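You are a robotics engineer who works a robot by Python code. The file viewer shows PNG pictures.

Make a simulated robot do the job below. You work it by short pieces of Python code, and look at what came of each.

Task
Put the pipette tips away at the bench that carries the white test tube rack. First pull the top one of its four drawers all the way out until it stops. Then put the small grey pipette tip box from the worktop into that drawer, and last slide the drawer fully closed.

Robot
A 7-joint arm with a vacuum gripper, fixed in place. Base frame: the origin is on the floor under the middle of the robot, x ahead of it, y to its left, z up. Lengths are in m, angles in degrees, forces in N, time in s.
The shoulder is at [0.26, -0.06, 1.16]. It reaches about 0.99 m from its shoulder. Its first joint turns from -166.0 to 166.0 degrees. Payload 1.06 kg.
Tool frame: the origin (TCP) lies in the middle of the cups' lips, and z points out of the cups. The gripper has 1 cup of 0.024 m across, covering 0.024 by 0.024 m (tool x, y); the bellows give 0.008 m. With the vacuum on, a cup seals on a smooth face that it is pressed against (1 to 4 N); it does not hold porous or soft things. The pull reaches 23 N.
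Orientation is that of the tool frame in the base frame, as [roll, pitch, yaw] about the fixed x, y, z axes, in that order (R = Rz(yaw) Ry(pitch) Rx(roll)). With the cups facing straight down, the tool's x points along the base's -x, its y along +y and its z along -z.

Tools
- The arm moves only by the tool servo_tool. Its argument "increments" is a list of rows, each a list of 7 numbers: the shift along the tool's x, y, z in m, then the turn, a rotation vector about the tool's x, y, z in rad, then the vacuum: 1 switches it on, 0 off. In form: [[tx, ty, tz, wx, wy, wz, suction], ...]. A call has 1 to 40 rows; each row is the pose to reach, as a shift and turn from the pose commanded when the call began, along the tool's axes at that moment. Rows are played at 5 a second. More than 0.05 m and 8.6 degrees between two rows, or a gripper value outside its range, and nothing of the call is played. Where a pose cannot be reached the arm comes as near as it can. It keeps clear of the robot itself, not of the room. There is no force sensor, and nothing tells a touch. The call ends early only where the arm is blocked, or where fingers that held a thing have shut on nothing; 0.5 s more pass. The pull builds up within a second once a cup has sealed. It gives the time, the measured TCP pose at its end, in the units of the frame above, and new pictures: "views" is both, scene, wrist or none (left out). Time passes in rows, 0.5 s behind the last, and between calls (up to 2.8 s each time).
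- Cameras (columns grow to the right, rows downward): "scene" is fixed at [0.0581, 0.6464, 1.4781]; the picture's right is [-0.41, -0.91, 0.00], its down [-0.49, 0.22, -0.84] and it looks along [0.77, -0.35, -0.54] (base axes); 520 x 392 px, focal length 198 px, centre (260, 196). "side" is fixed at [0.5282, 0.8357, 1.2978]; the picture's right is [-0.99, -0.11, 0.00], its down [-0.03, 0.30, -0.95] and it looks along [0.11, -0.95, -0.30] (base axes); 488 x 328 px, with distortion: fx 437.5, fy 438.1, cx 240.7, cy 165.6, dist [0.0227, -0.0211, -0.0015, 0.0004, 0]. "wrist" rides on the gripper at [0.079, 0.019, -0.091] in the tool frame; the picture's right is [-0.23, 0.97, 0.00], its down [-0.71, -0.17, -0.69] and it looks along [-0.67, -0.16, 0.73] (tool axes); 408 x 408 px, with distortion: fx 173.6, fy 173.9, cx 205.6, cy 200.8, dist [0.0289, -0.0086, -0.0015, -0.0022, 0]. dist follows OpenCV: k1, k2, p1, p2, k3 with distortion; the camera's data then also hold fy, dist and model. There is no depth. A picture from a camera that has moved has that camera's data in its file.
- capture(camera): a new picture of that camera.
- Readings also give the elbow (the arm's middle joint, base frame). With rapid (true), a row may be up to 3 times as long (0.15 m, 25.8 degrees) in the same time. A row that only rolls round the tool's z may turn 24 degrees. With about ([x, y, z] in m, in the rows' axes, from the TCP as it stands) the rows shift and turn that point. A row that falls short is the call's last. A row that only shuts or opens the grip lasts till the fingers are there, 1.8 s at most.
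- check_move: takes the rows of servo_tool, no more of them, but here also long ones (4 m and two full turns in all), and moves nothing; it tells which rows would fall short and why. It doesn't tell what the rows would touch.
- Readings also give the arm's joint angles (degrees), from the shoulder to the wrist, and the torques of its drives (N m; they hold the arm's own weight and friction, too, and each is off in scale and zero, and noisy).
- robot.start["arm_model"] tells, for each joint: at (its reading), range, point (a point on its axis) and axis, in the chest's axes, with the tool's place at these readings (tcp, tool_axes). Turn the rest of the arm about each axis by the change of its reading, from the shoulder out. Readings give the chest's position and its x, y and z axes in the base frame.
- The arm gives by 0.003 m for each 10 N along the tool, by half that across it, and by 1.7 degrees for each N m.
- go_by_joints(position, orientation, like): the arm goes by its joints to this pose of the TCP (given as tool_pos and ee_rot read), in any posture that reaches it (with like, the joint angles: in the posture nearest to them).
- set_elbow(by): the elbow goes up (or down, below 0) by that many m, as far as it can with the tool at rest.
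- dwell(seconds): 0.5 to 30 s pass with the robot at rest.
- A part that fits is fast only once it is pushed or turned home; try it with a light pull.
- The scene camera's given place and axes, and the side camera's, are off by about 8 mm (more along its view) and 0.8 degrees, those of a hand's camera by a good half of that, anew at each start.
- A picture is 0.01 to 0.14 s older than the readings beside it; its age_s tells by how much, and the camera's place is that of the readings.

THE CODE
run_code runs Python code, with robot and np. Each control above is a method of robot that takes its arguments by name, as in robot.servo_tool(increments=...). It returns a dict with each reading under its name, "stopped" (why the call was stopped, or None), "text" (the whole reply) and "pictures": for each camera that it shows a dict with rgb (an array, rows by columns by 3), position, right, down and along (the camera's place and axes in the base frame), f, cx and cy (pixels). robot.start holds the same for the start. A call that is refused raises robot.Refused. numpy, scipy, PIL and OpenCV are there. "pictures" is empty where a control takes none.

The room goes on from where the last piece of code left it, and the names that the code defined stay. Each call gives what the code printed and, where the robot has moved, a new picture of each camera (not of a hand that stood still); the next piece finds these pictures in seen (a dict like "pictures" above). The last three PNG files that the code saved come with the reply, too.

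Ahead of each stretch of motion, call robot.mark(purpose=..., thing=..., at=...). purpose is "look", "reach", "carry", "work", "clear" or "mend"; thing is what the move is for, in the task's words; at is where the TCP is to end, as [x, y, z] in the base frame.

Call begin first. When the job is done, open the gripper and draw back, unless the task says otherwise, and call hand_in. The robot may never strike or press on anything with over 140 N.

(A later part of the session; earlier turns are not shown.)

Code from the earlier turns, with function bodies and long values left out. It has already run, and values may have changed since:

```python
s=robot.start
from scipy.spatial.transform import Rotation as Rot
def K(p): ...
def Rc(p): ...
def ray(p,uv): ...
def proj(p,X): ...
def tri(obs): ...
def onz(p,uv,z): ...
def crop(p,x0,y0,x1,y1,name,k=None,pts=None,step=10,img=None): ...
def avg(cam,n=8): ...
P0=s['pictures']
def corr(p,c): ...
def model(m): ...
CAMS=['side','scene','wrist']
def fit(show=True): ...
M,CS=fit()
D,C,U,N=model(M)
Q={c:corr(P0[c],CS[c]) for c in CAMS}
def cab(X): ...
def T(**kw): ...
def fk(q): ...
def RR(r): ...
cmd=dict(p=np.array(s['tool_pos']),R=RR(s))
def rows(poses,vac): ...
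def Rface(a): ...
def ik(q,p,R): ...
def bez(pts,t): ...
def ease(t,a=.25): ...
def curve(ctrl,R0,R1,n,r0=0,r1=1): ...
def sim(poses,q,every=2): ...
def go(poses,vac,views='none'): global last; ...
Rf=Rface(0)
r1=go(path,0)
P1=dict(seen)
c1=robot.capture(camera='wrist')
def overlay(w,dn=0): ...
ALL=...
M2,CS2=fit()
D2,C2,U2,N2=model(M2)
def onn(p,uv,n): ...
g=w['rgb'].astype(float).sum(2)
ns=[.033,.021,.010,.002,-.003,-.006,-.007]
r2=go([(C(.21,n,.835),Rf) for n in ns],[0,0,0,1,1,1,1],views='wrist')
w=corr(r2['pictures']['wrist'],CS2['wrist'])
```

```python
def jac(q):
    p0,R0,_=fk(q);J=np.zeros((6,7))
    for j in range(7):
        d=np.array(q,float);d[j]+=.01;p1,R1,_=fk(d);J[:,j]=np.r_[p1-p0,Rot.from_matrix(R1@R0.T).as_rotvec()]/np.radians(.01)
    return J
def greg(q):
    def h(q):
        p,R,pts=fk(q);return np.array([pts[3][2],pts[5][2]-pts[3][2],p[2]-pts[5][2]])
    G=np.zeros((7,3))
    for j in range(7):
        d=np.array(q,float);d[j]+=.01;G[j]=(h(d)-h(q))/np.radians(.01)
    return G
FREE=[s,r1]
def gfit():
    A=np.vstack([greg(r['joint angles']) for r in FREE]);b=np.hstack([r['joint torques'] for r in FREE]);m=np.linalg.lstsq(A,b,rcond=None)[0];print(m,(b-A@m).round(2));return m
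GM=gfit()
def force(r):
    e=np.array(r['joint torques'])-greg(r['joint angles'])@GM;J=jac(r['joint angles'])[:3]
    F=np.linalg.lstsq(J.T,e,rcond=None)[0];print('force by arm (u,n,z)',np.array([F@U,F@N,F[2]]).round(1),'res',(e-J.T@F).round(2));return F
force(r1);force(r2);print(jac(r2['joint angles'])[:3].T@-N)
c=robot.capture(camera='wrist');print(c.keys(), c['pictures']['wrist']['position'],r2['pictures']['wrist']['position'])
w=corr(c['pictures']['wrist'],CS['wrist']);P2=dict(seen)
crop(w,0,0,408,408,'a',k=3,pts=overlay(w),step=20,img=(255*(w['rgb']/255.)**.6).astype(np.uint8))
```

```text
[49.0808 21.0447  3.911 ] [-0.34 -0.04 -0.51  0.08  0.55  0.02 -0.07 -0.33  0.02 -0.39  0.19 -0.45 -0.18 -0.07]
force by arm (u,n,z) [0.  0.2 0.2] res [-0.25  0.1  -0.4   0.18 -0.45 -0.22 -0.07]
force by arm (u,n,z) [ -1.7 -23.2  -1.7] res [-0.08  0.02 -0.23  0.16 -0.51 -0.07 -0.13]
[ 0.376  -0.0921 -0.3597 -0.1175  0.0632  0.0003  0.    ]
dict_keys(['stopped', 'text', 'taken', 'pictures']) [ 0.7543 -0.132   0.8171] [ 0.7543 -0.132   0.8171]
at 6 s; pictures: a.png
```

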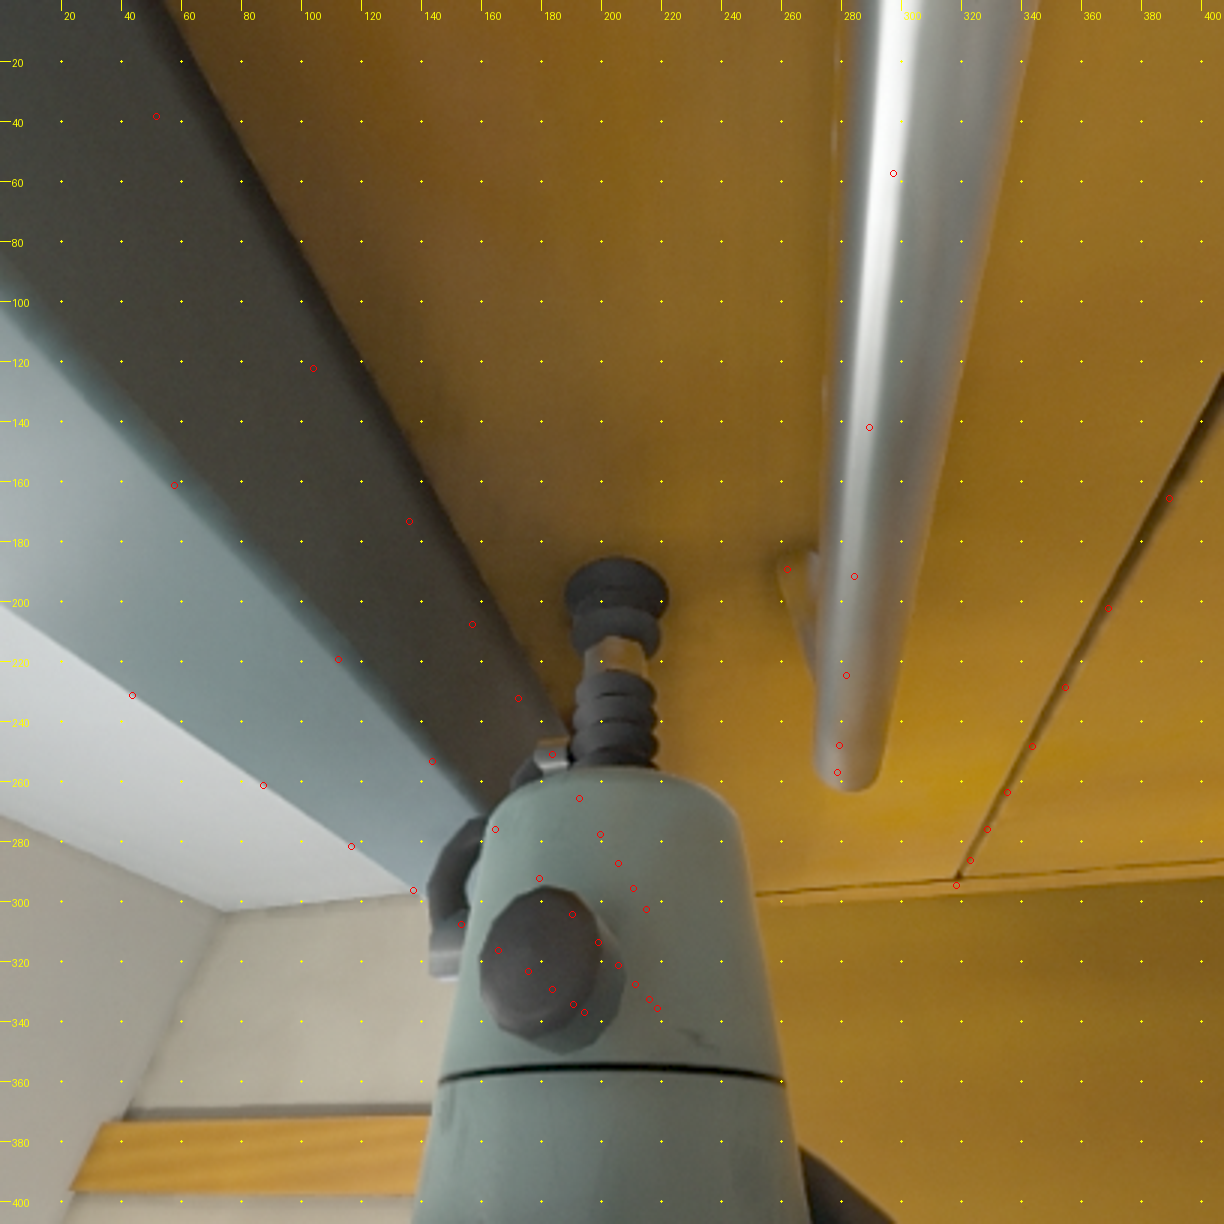

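```python
def line(p0,p1,R,n,a=.25): return [(p0+(p1-p0)*ease(i/n,a),R) for i in range(1,n+1)]
robot.mark(purpose='work',thing='top drawer',at=[float(v) for v in C(.21,.24,.835)])
r3=go(line(cmd['p'],C(.21,.24,.835),Rf,18),1);force(r3)
```

```text
time_s: 10.3
tool_pos: [0.7014, 0.0304, 0.8383]
ee_rot: [-90.1, 0.3, -135.0]
joint angles: [-48.7, 77.3, -11.1, 124.9, -93.0, 79.4, 112.5]
joint torques: [4.57, -18.26, -7.99, 0.49, 0.75, 0.2, -0.24]
elbow: [0.5363, 0.2452, 1.2159]
joints allow a turn about the tool's z of: [60.0, -280.0]
chest position: [0.2605, 0.0018, 1.1599]
chest axes: [[1.0, 0.0, -0.0008], [0.0, 1.0, -0.0009], [0.0008, 0.0009, 1.0]]
cab [0.2105 0.24   0.8383] err mm [-0.3 -0.4  3.3] deg [ 0.28 -0.14 -0.15]
force by arm (u,n,z) [ -1.  -14.2  -2.3] res [-0.52  0.25 -0.54  0.19 -0.36 -0.17 -0.24]
at 10 s; pictures: scene, wrist, side
```

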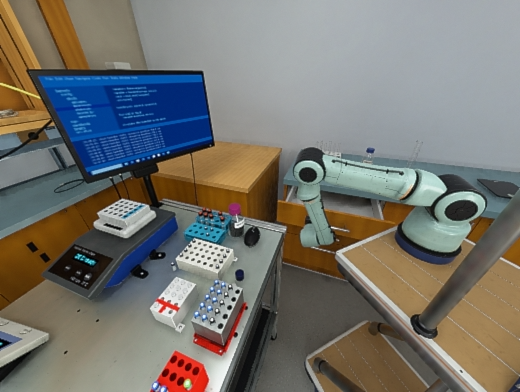

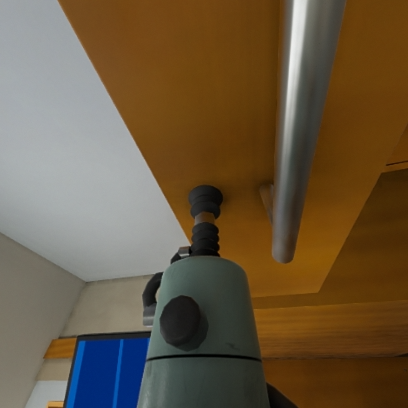

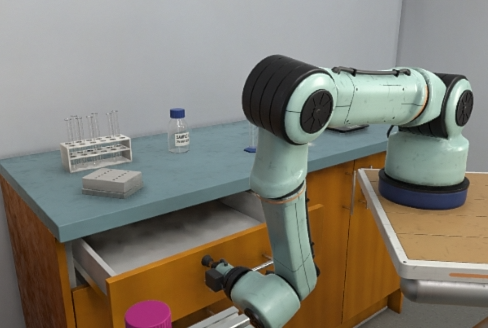

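```python
P3=dict(seen)
gam=lambda p,g=.7:(255*(p['rgb']/255.)**g).astype(np.uint8)
crop(P3['side'],50,170,400,328,'a',k=4,img=gam(P3['side']))
crop(P3['scene'],260,140,420,290,'b',k=8,img=gam(P3['scene']))
print(onn(Q['side'],(106,280),.244),onn(Q['scene'],(278,201),.244))
```

```text
[-0.0041  0.244   0.8752] [0.0073 0.244  0.87  ]
at 10 s; pictures: a.png, b.png
```

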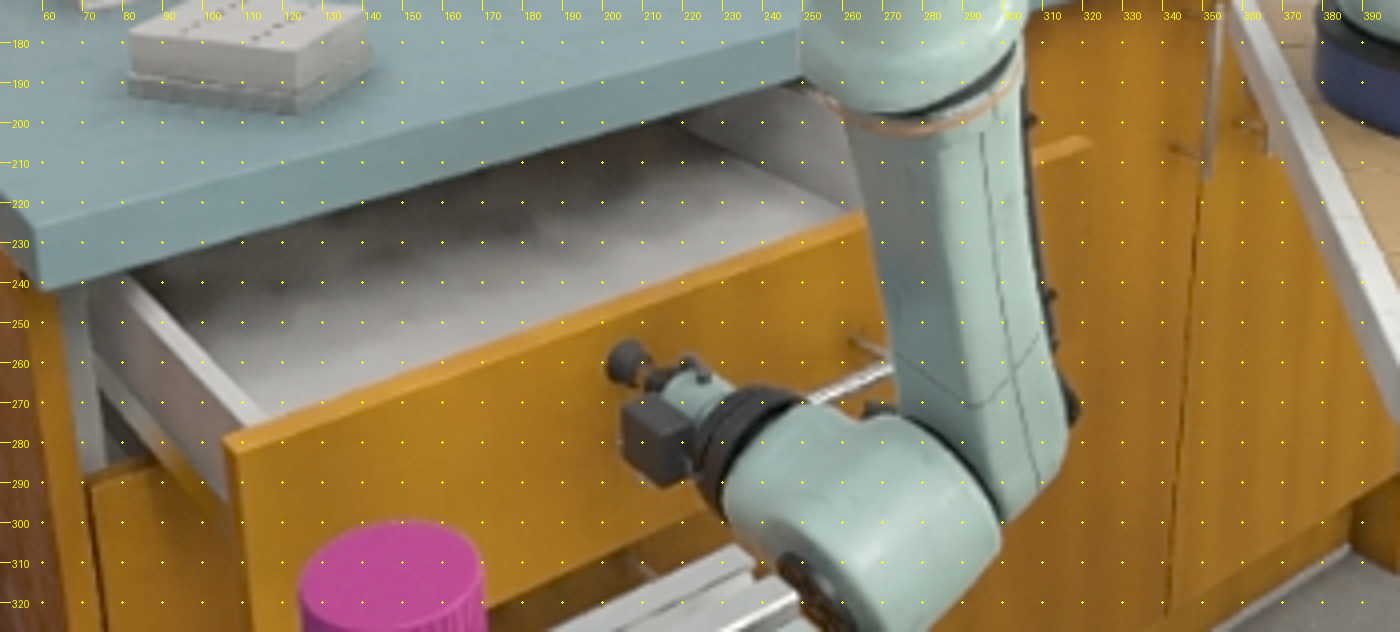

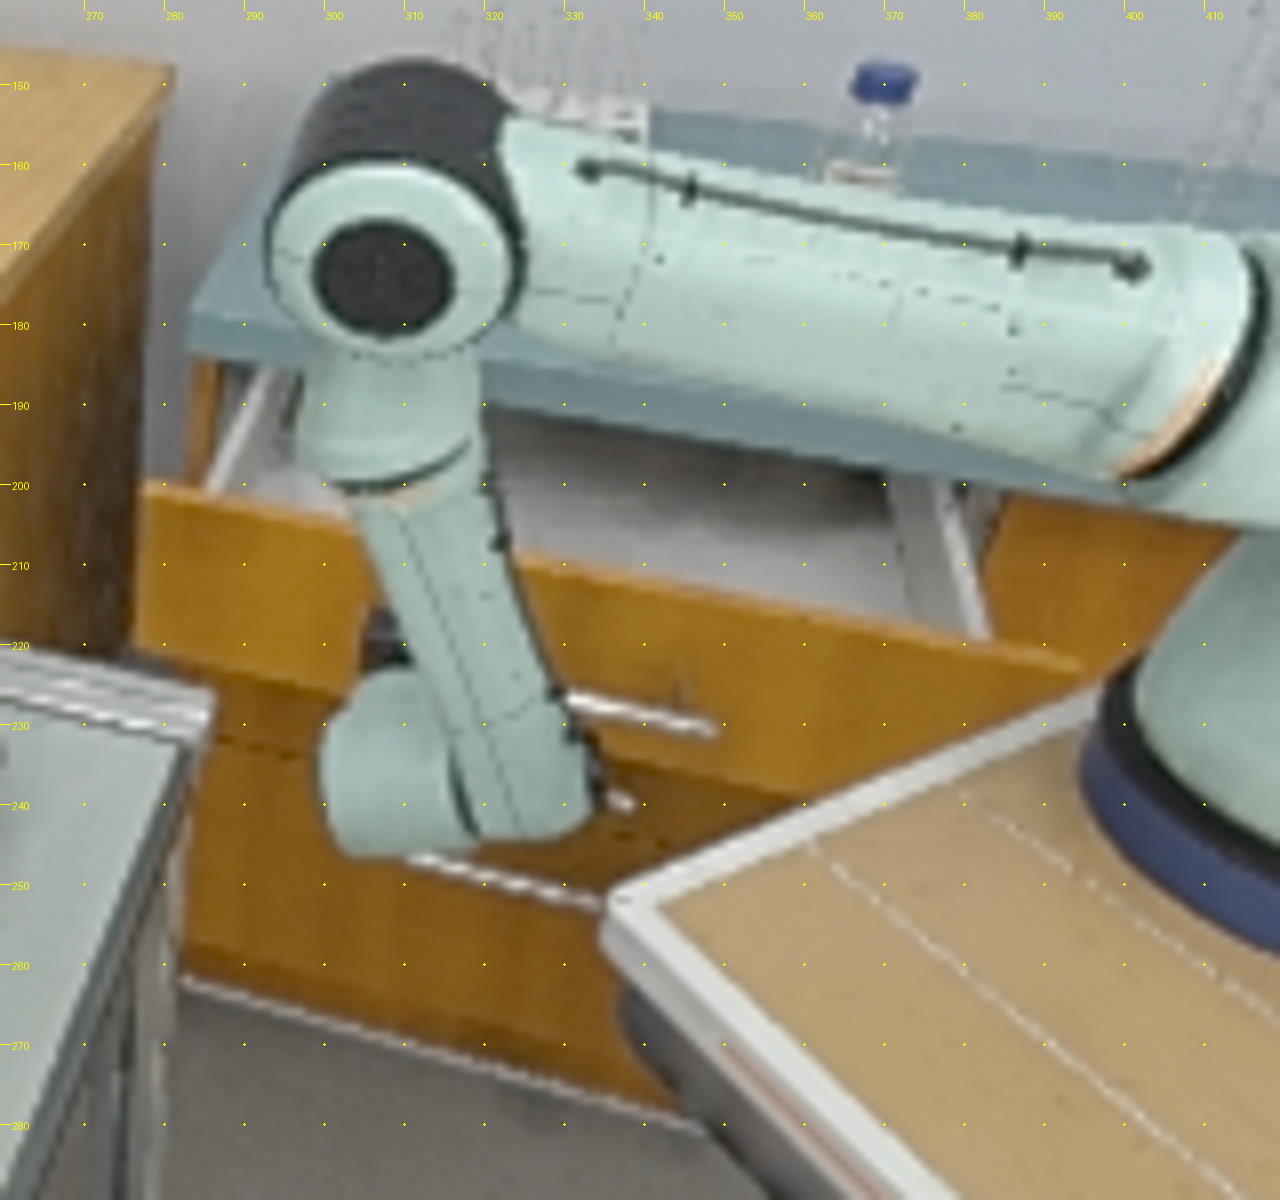

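```python
for uv in [(299.5,237),(333.5,238),(329,225),(325,214),(321,202),(319,190)]: print(uv,onn(Q['scene'],uv,.438))
for uv in [(299,300),(317,280),(315,260),(311,235),(307,210)]: print('side',uv,onn(Q['side'],uv,.45))
print('deck',cab(onz(Q['scene'],(335,252),.969)),cab(onz(Q['side'],(399,263),.969)), onn(Q['scene'],(337,267),.62),onn(Q['side'],(412,301),.62))
q=sim([(C(.21,n,.835),Rf) for n in np.arange(.27,.46,.03)],r3['joint angles'],1)
print(robot.check_move(increments=rows([(C(.21,n,.835),Rf) for n in np.arange(.27,.49,.03)],1))['text'])
```

```text
(299.5, 237) [0.1677 0.438  0.827 ]
(333.5, 238) [0.3108 0.438  0.8682]
(329, 225) [0.2808 0.438  0.9327]
(325, 214) [0.2561 0.438  0.9842]
(321, 202) [0.2319 0.438  1.0378]
(319, 190) [0.2162 0.438  1.0901]
side (299, 300) [0.2735 0.45   0.8256]
side (317, 280) [0.3204 0.45   0.849 ]
side (315, 260) [0.3117 0.45   0.8942]
side (311, 235) [0.2973 0.45   0.9492]
side (307, 210) [0.2838 0.45   1.001 ]
deck [0.3056 0.6194 0.969 ] [0.3001 0.6209 0.969 ] [0.3249 0.62   0.9018] [0.3545 0.62   0.8803]
0 [0.21  0.27  0.835] [-51.  78.  -8. 125. -89.  81. 112.] elbow [0.52 0.26 1.21] wrist [0.21 0.47 0.83]
1 [0.21  0.3   0.835] [-53.  77.  -6. 125. -86.  82. 111.] elbow [0.51 0.27 1.21] wrist [0.21 0.5  0.83]
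2 [0.21  0.33  0.835] [-56.  77.  -3. 124. -82.  84. 111.] elbow [0.49 0.28 1.21] wrist [0.21 0.53 0.83]
3 [0.21  0.36  0.835] [-58.  77.  -0. 124. -78.  85. 110.] elbow [0.48 0.29 1.22] wrist [0.21 0.56 0.83]
4 [0.21  0.39  0.835] [-60.  77.   2. 123. -75.  87. 109.] elbow [0.46 0.3  1.22] wrist [0.21 0.59 0.83]
5 [0.21  0.42  0.835] [-62.  77.   5. 121. -71.  89. 108.] elbow [0.45 0.31 1.22] wrist [0.21 0.62 0.83]
6 [0.21  0.45  0.835] [-64.  77.   7. 119. -68.  91. 108.] elbow [0.43 0.31 1.22] wrist [0.21 0.65 0.83]
max step [0.03 0.  ]
every row is in reach
at 10 s; pictures: scene, wrist, side
```

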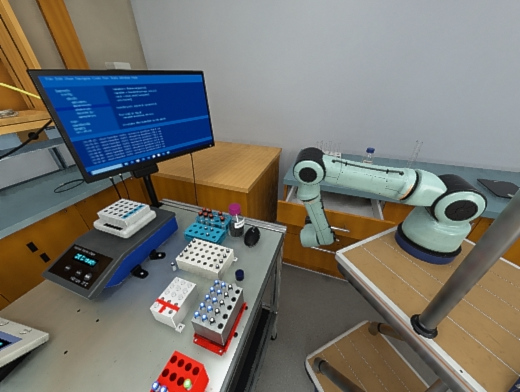

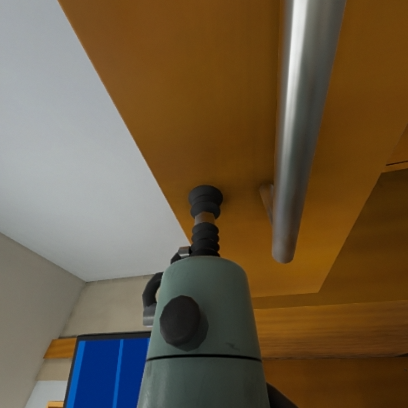

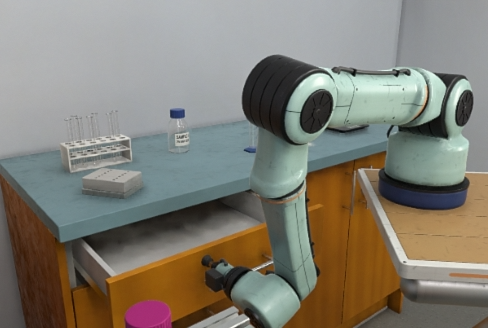

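```python
robot.mark(purpose='work',thing='top drawer',at=[float(v) for v in C(.21,.33,.835)])
r4=go(line(cmd['p'],C(.21,.33,.835),Rf,11,.15),1);force(r4)
```

```text
time_s: 12.7
tool_pos: [0.6376, 0.0952, 0.8384]
ee_rot: [-90.1, 0.3, -135.0]
joint angles: [-55.8, 76.5, -3.0, 125.0, -81.6, 83.6, 111.1]
joint torques: [4.79, -17.65, -6.99, 2.06, 0.93, 0.28, -0.2]
elbow: [0.4932, 0.2779, 1.2157]
joints allow a turn about the tool's z of: [60.0, -280.0]
chest position: [0.2604, 0.0019, 1.1599]
chest axes: [[1.0, -0.0001, -0.0007], [0.0001, 1.0, -0.0011], [0.0007, 0.0011, 1.0]]
cab [0.2095 0.3309 0.8384] err mm [-0.3  1.   3.4] deg [ 0.28 -0.14 -0.15]
force by arm (u,n,z) [  0.5 -13.8  -1.5] res [-0.47  0.17 -0.44  0.23 -0.39 -0.14 -0.2 ]
at 13 s; pictures: scene, wrist, side
```

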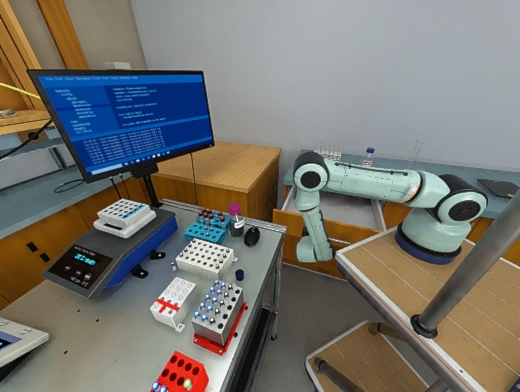

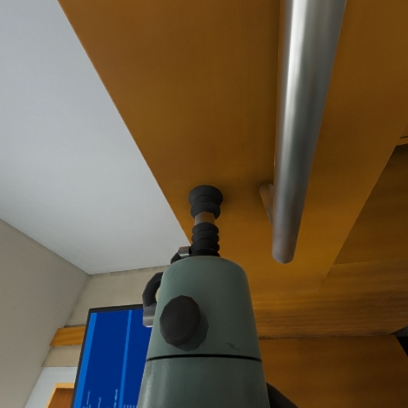

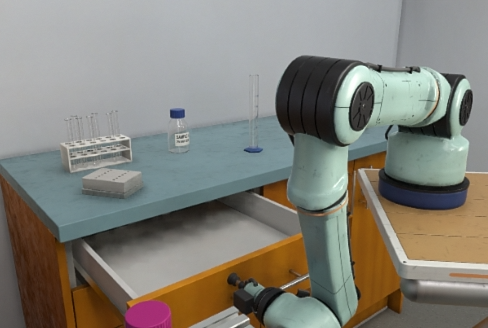

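```python
P4=dict(seen)
crop(P4['side'],60,170,420,328,'a',k=4,img=gam(P4['side']))
crop(P4['scene'],260,170,400,290,'b',k=10,img=gam(P4['scene']))
print([cab(p).round(3) for p in fk(r4['joint angles'])[2]])
```

```text
[array([0.586, 0.489, 1.011]), array([0.586, 0.489, 1.161]), array([0.468, 0.511, 1.189]), array([0.182, 0.563, 1.219]), array([0.187, 0.556, 1.095]), array([0.211, 0.528, 0.839]), array([0.211, 0.458, 0.839])]
at 13 s; pictures: a.png, b.png
```

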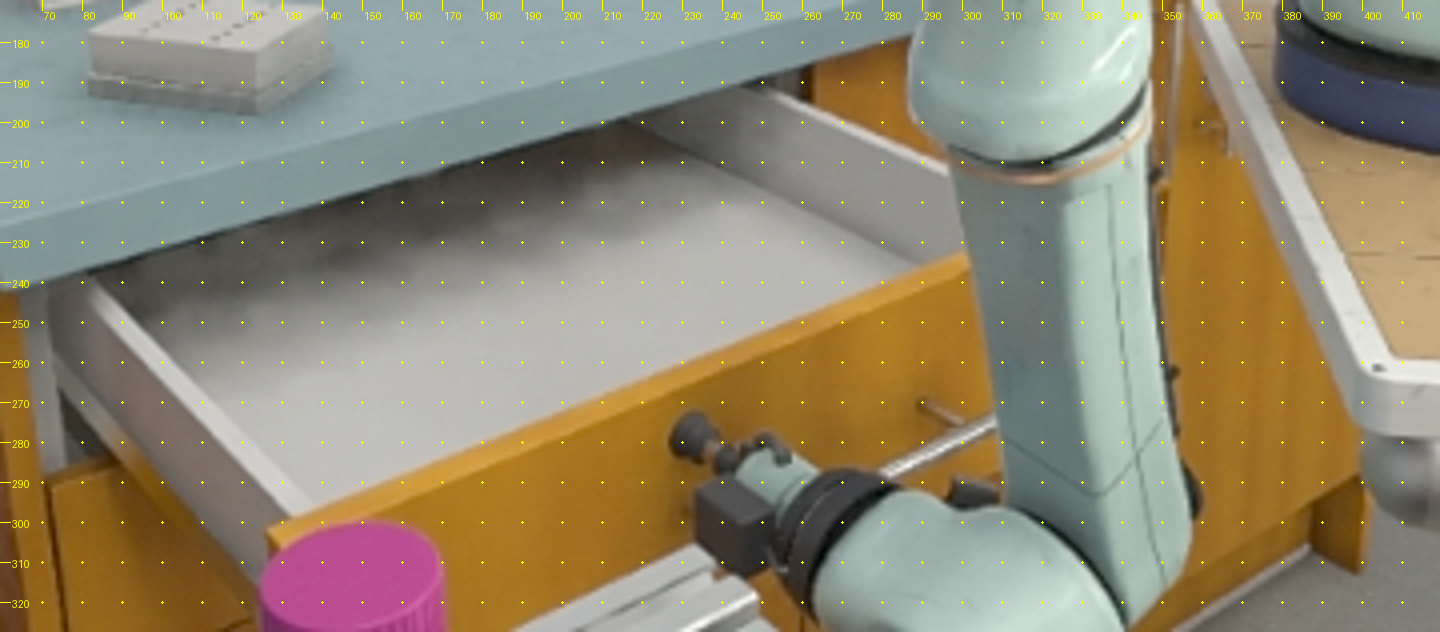

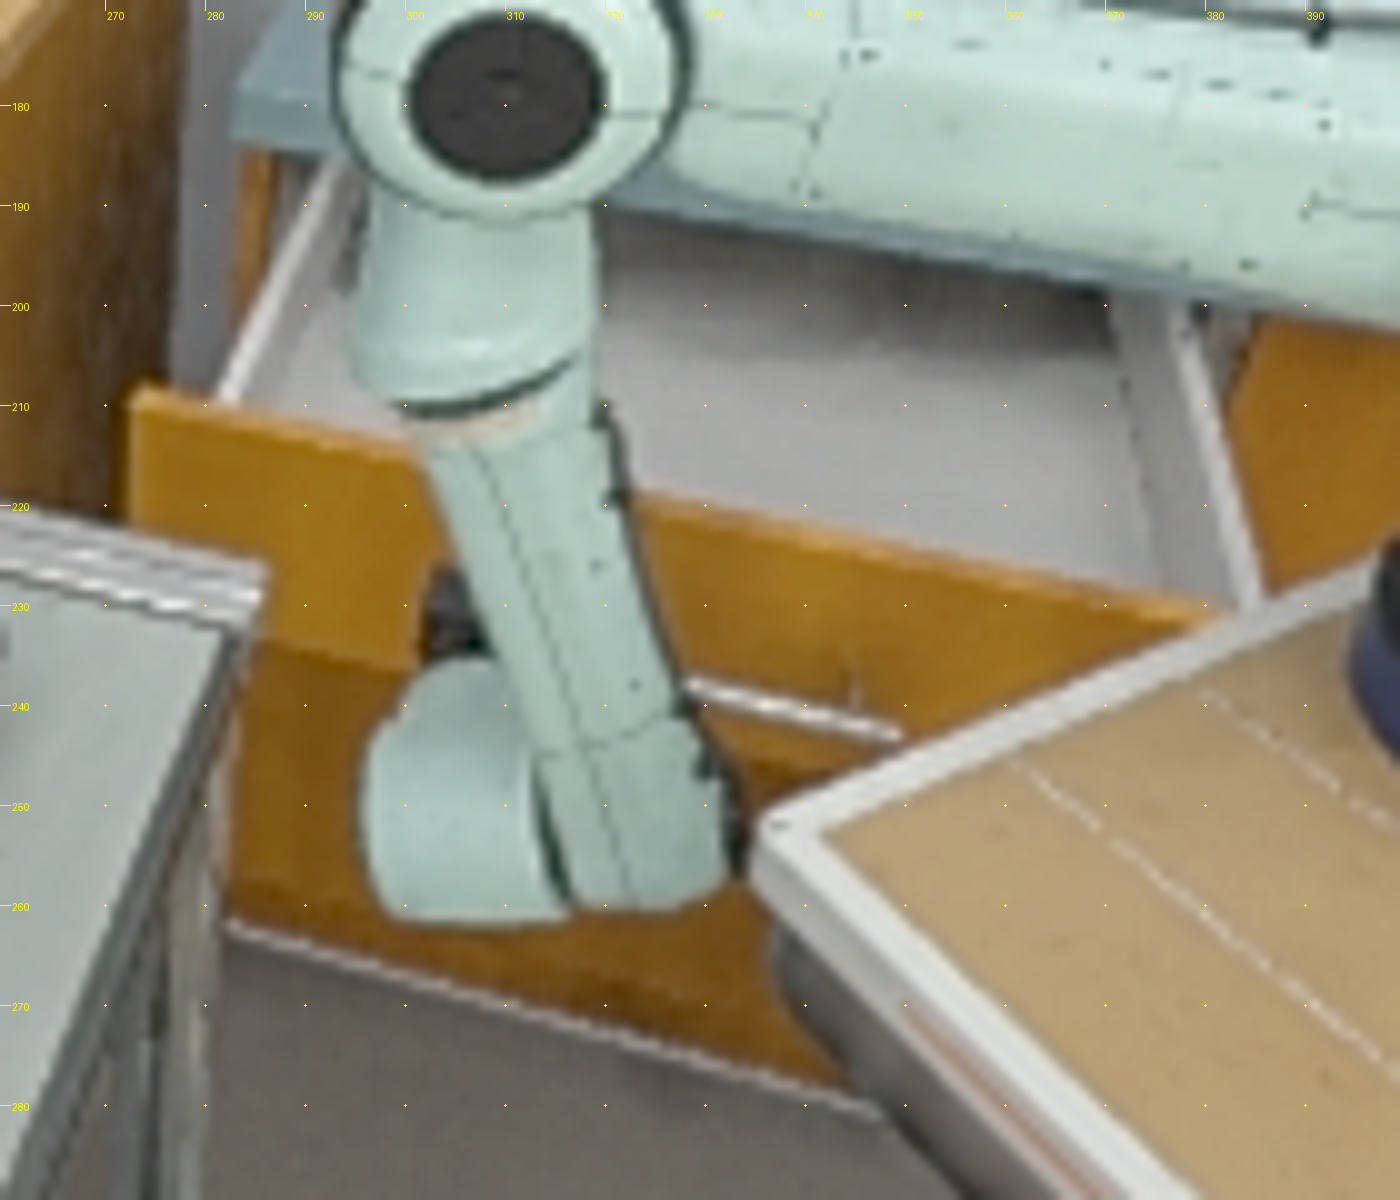

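```python
Q={c:corr(P0[c],CS2[c]) for c in CAMS}
# tangent lines of the forearm's right outline at heights of the deck
sc=[(320.5,210),(322.5,219),(325.5,230),(329,240),(332,246),(334,252)]
sd=[(348.5,215),(350,240),(353,262),(355,280),(360,293)]
def tang(p,uvs,z):
    out=[]
    for a,b in zip(uvs,uvs[1:]):
        for t in (0,.5): out.append(cab(onz(p,(1-t)*np.array(a)+t*np.array(b),z))[:2].round(3))
    return np.array(out)
for z in (.97,.94,.91):
    print(z);print(tang(Q['scene'],sc,z).T);print(tang(Q['side'],sd,z).T)
print('deck');print(cab(onz(Q['scene'],(335.3,252),.969)),cab(onz(Q['side'],(399,262),.969)),cab(onz(Q['side'],(358,168.5),.969)))
print('floor',)
def onu(p,uv,u):
    o,v=ray(p,uv);return cab(o+v*(u-cab(o)[0])/(v@U))
for u in (.52,.53,.54,.55): print(u,onu(Q['side'],(270,228),u),onu(Q['scene'],(372.5,212),u),onu(Q['side'],(270,203),u),onu(Q['scene'],(379.3,212),u))
```

```text
0.97
[[0.236 0.243 0.25  0.258 0.267 0.275 0.283 0.288 0.294 0.298]
 [0.396 0.427 0.457 0.49  0.521 0.546 0.571 0.584 0.597 0.61 ]]
[[0.379 0.337 0.3   0.272 0.246 0.227 0.209 0.199]
 [0.467 0.501 0.532 0.557 0.58  0.596 0.612 0.624]]
0.94
[[0.236 0.244 0.251 0.26  0.269 0.277 0.286 0.292 0.298 0.302]
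 [0.353 0.386 0.417 0.452 0.485 0.512 0.537 0.552 0.565 0.579]]
[[0.436 0.39  0.349 0.319 0.291 0.27  0.25  0.239]
 [0.425 0.463 0.496 0.523 0.548 0.566 0.583 0.596]]
0.91
[[0.236 0.244 0.252 0.262 0.271 0.28  0.289 0.295 0.302 0.306]
 [0.309 0.344 0.377 0.414 0.448 0.477 0.504 0.519 0.534 0.548]]
[[0.492 0.442 0.399 0.365 0.335 0.312 0.291 0.279]
 [0.383 0.424 0.46  0.49  0.516 0.536 0.555 0.569]]
deck
[0.3061 0.62   0.969 ] [0.3011 0.6211 0.969 ] [0.6277 0.2999 0.969 ]
floor
0.52 [0.52   0.1003 0.7655] [0.52   0.0569 0.7919] [0.52   0.0983 0.8405] [0.52   0.1665 0.8693]
0.53 [0.53   0.0894 0.7585] [0.53   0.0196 0.7681] [0.53   0.0875 0.8345] [0.53   0.133  0.8482]
0.54 [0.54   0.0786 0.7515] [ 0.54   -0.0177  0.7443] [0.54   0.0766 0.8285] [0.54   0.0995 0.827 ]
0.55 [0.55   0.0677 0.7444] [ 0.55   -0.055   0.7205] [0.55   0.0657 0.8224] [0.55   0.0659 0.8059]
at 13 s; pictures: none, as the robot has not moved
```

```python
robot.mark(purpose='work',thing='top drawer',at=[float(v) for v in C(.21,.385,.835)])
r5=go(line(cmd['p'],C(.21,.385,.835),Rf,9,.12),1);force(r5)
```

```text
time_s: 14.8
tool_pos: [0.5999, 0.1332, 0.8374]
ee_rot: [-90.1, 0.3, -135.0]
joint angles: [-60.1, 76.2, 1.7, 123.4, -75.0, 86.2, 109.7]
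joint torques: [4.78, -17.18, -6.4, 2.58, 0.84, -0.04, -0.14]
elbow: [0.4656, 0.2969, 1.2187]
joints allow a turn about the tool's z of: [60.0, -280.0]
chest position: [0.2604, 0.002, 1.1599]
chest axes: [[1.0, 0.0, -0.0007], [0.0, 1.0, -0.0011], [0.0007, 0.0011, 1.0]]
cab [0.2092 0.3844 0.8374] err mm [1.  0.2 2.4] deg [ 0.28 -0.14 -0.15]
force by arm (u,n,z) [  0.8 -14.1  -2.2] res [-0.6   0.12 -0.54  0.33 -0.45 -0.31 -0.14]
at 15 s; pictures: scene, wrist, side
```

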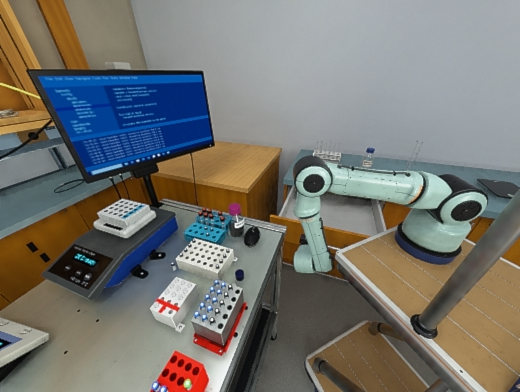

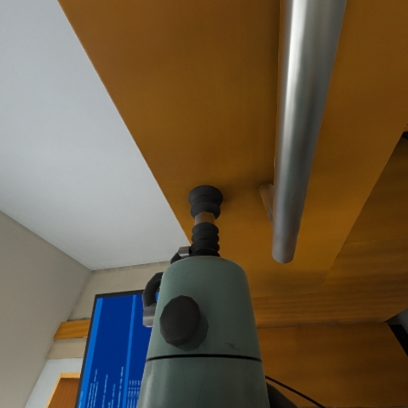

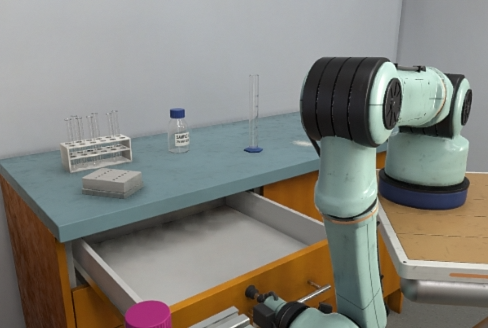

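```python
P5=dict(seen)
crop(P5['side'],300,180,440,328,'a',k=8,img=gam(P5['side']))
crop(P5['scene'],260,170,400,290,'b',k=10,img=gam(P5['scene']))
crop(P5['side'],60,170,300,300,'c',k=6,img=gam(P5['side'],.5))
```

```text
at 15 s; pictures: a.png, b.png, c.png
```

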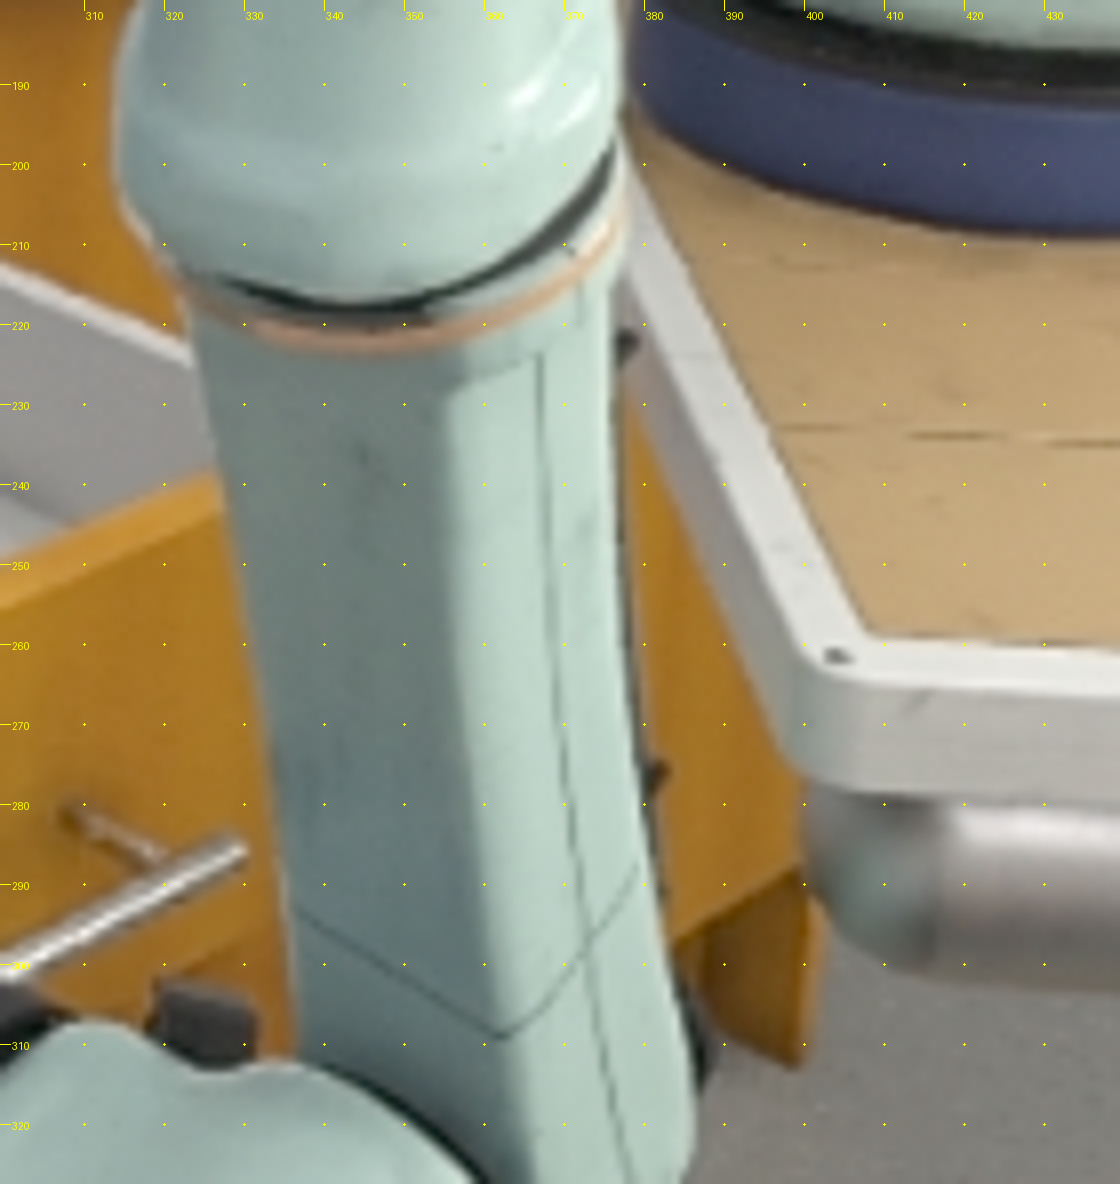

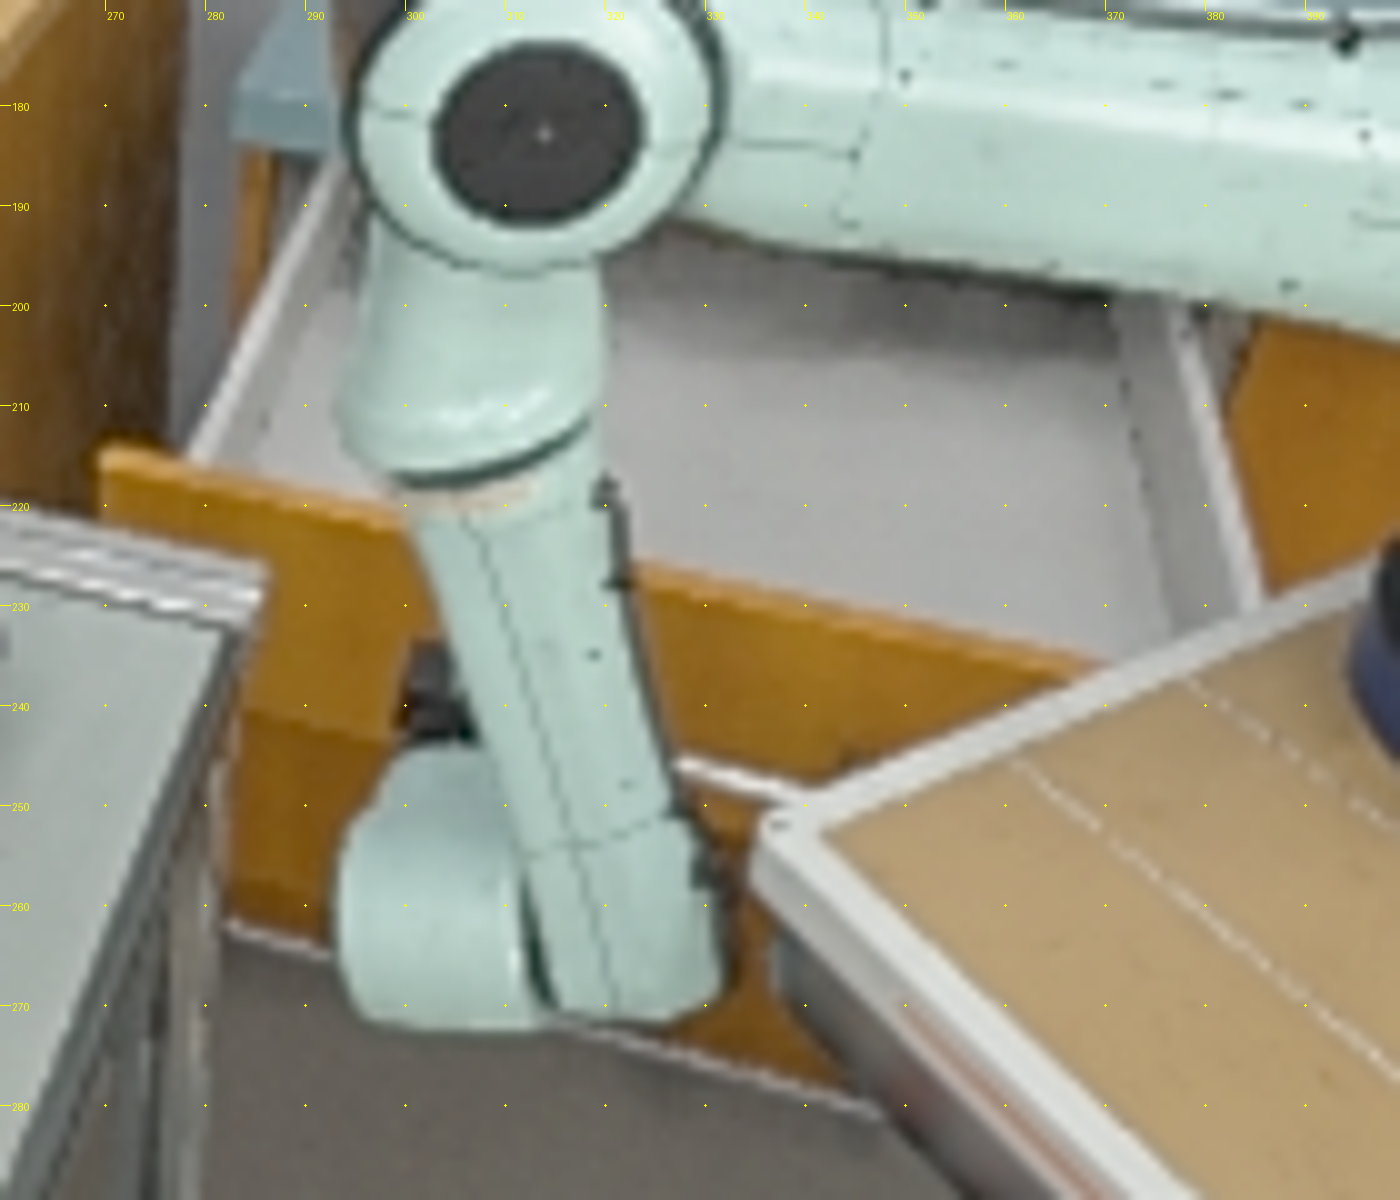

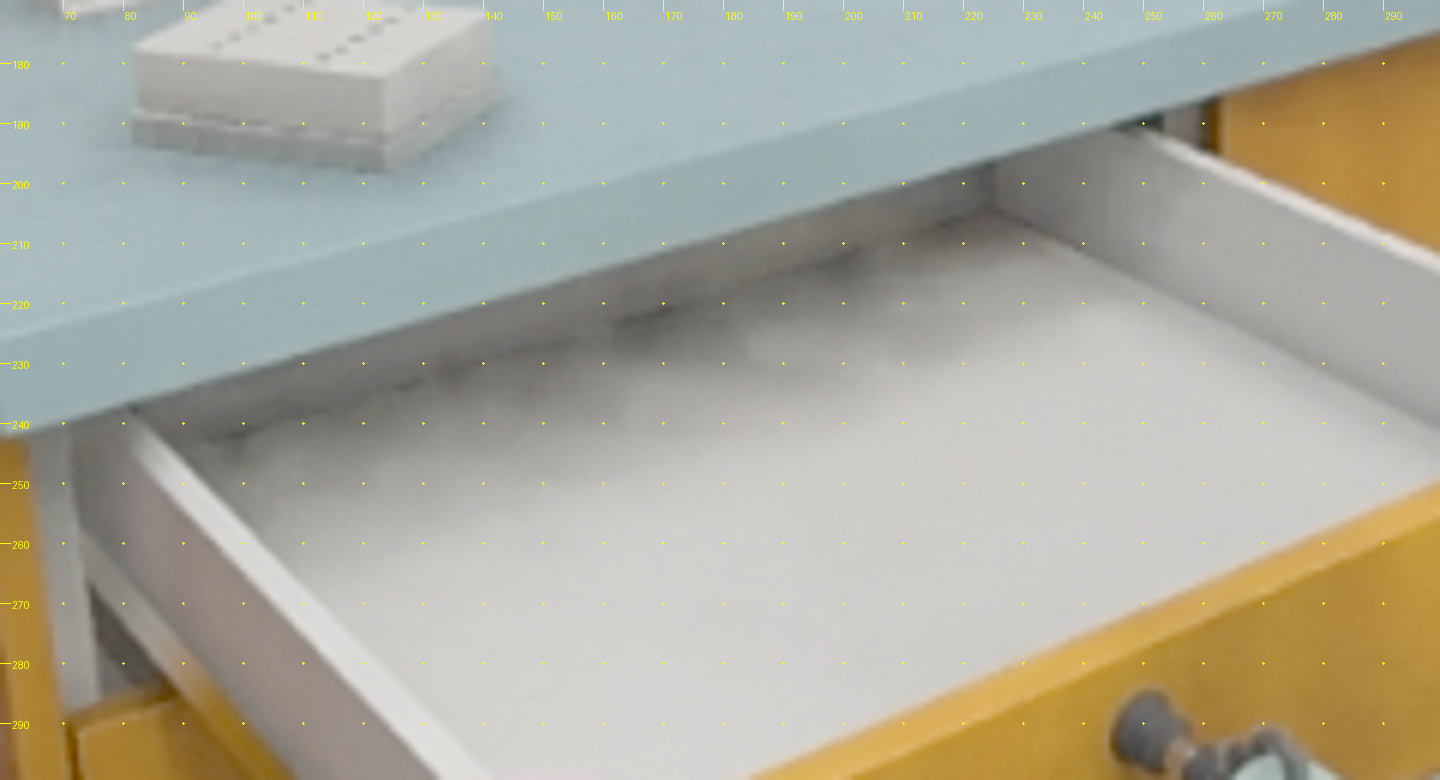

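```python
print(onu(Q['side'],(225,204.5),.538))
robot.mark(purpose='work',thing='top drawer',at=[float(v) for v in C(.21,.425,.835)])
r6=go(line(cmd['p'],C(.21,.425,.835),Rf,8,.12),1);force(r6)
```

```text
[ 0.538  -0.1367  0.7558]
time_s: 16.7
tool_pos: [0.5707, 0.1607, 0.8381]
ee_rot: [-90.1, 0.3, -135.0]
joint angles: [-62.5, 76.2, 5.4, 121.5, -70.6, 89.0, 108.7]
joint torques: [5.06, -17.3, -5.91, 2.86, 0.85, 0.09, -0.2]
elbow: [0.4457, 0.3046, 1.2225]
joints allow a turn about the tool's z of: [100.0, -280.0]
chest position: [0.2604, 0.0021, 1.1599]
chest axes: [[1.0, 0.0, -0.0007], [0.0, 1.0, -0.0012], [0.0007, 0.0012, 1.0]]
cab [0.2103 0.4245 0.8381] err mm [ 0.1 -0.5  3.1] deg [ 0.28 -0.14 -0.15]
force by arm (u,n,z) [  1.  -14.5  -1.8] res [-0.44  0.05 -0.39  0.35 -0.48 -0.25 -0.2 ]
at 17 s; pictures: scene, wrist, side
```

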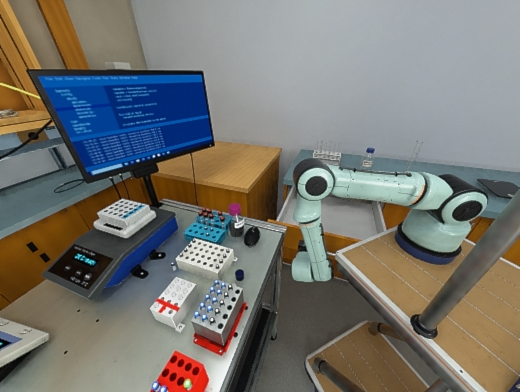

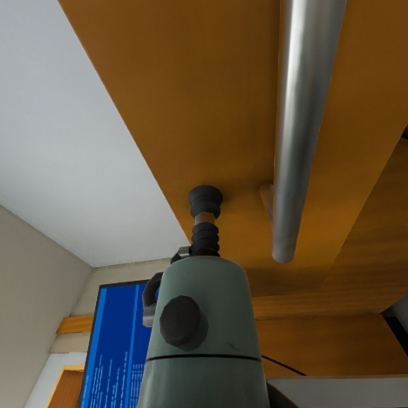

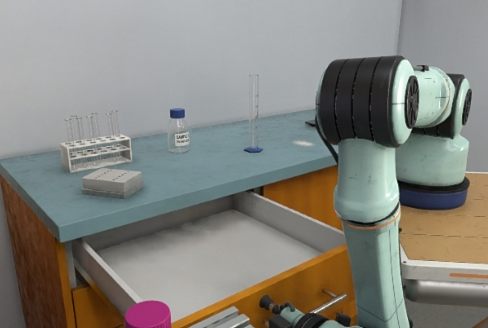

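```python
pl=line(cmd['p'],C(.21,.48,.835),Rf,10,.12)
ck=robot.check_move(increments=rows(pl,1))['text'];print(ck);assert 'every row' in ck
robot.mark(purpose='work',thing='top drawer',at=[float(v) for v in C(.21,.48,.835)])
r7=go(pl,1);force(r7)
```

```text
every row is in reach
time_s: 19.1
tool_pos: [0.5368, 0.1956, 0.8372]
ee_rot: [-89.9, 0.1, -135.1]
joint angles: [-66.2, 76.4, 8.8, 118.4, -65.1, 91.8, 107.0]
joint torques: [-0.28, -19.97, 0.01, 0.71, 0.07, 0.71, -0.15]
elbow: [0.4187, 0.3182, 1.2182]
joints allow a turn about the tool's z of: [100.0, -280.0]
chest position: [0.2609, 0.0013, 1.1598]
chest axes: [[1.0, -0.0002, -0.0011], [0.0002, 1.0, -0.0007], [0.0011, 0.0007, 1.0]]
cab [0.2094 0.4732 0.8372] err mm [ 5.2 -4.4  2.2] deg [ 0.   -0.14 -0.25]
force by arm (u,n,z) [0.8 0.1 0.7] res [-0.24  0.02 -0.2   0.22 -0.3  -0.12 -0.15]
at 19 s; pictures: scene, wrist, side
```

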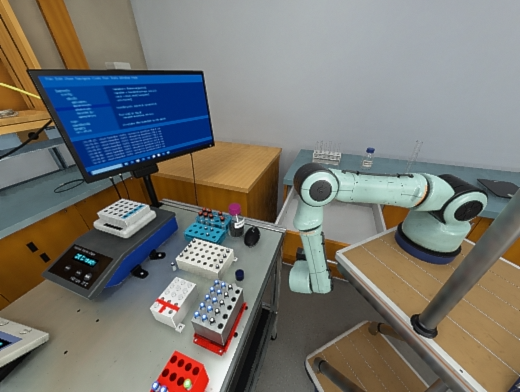

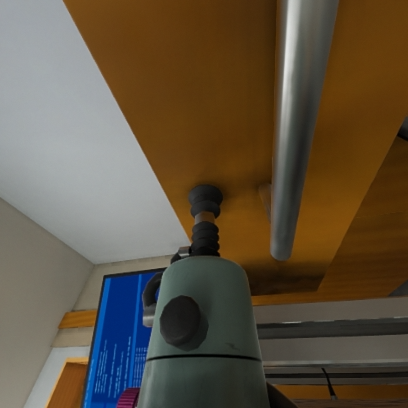

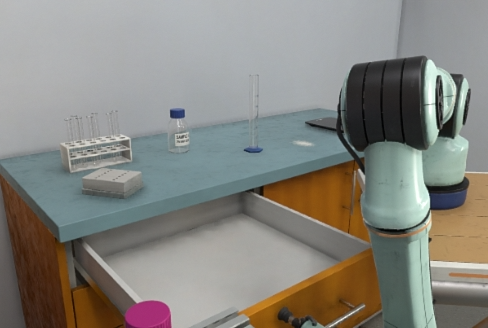

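```python
P7=dict(seen)
print(cab(P7['wrist']['position']),cab(P5['wrist']['position']))
crop(P7['wrist'],0,0,408,408,'a',k=3,img=gam(P7['wrist'],.55),step=20)
crop(P7['scene'],240,200,340,300,'b',k=12,img=gam(P7['scene']))
crop(P7['wrist'],240,240,408,408,'c',k=7,img=gam(P7['wrist'],.5))
```

```text
[0.2902 0.5646 0.8192] [0.2888 0.4762 0.8181]
at 19 s; pictures: a.png, b.png, c.png
```

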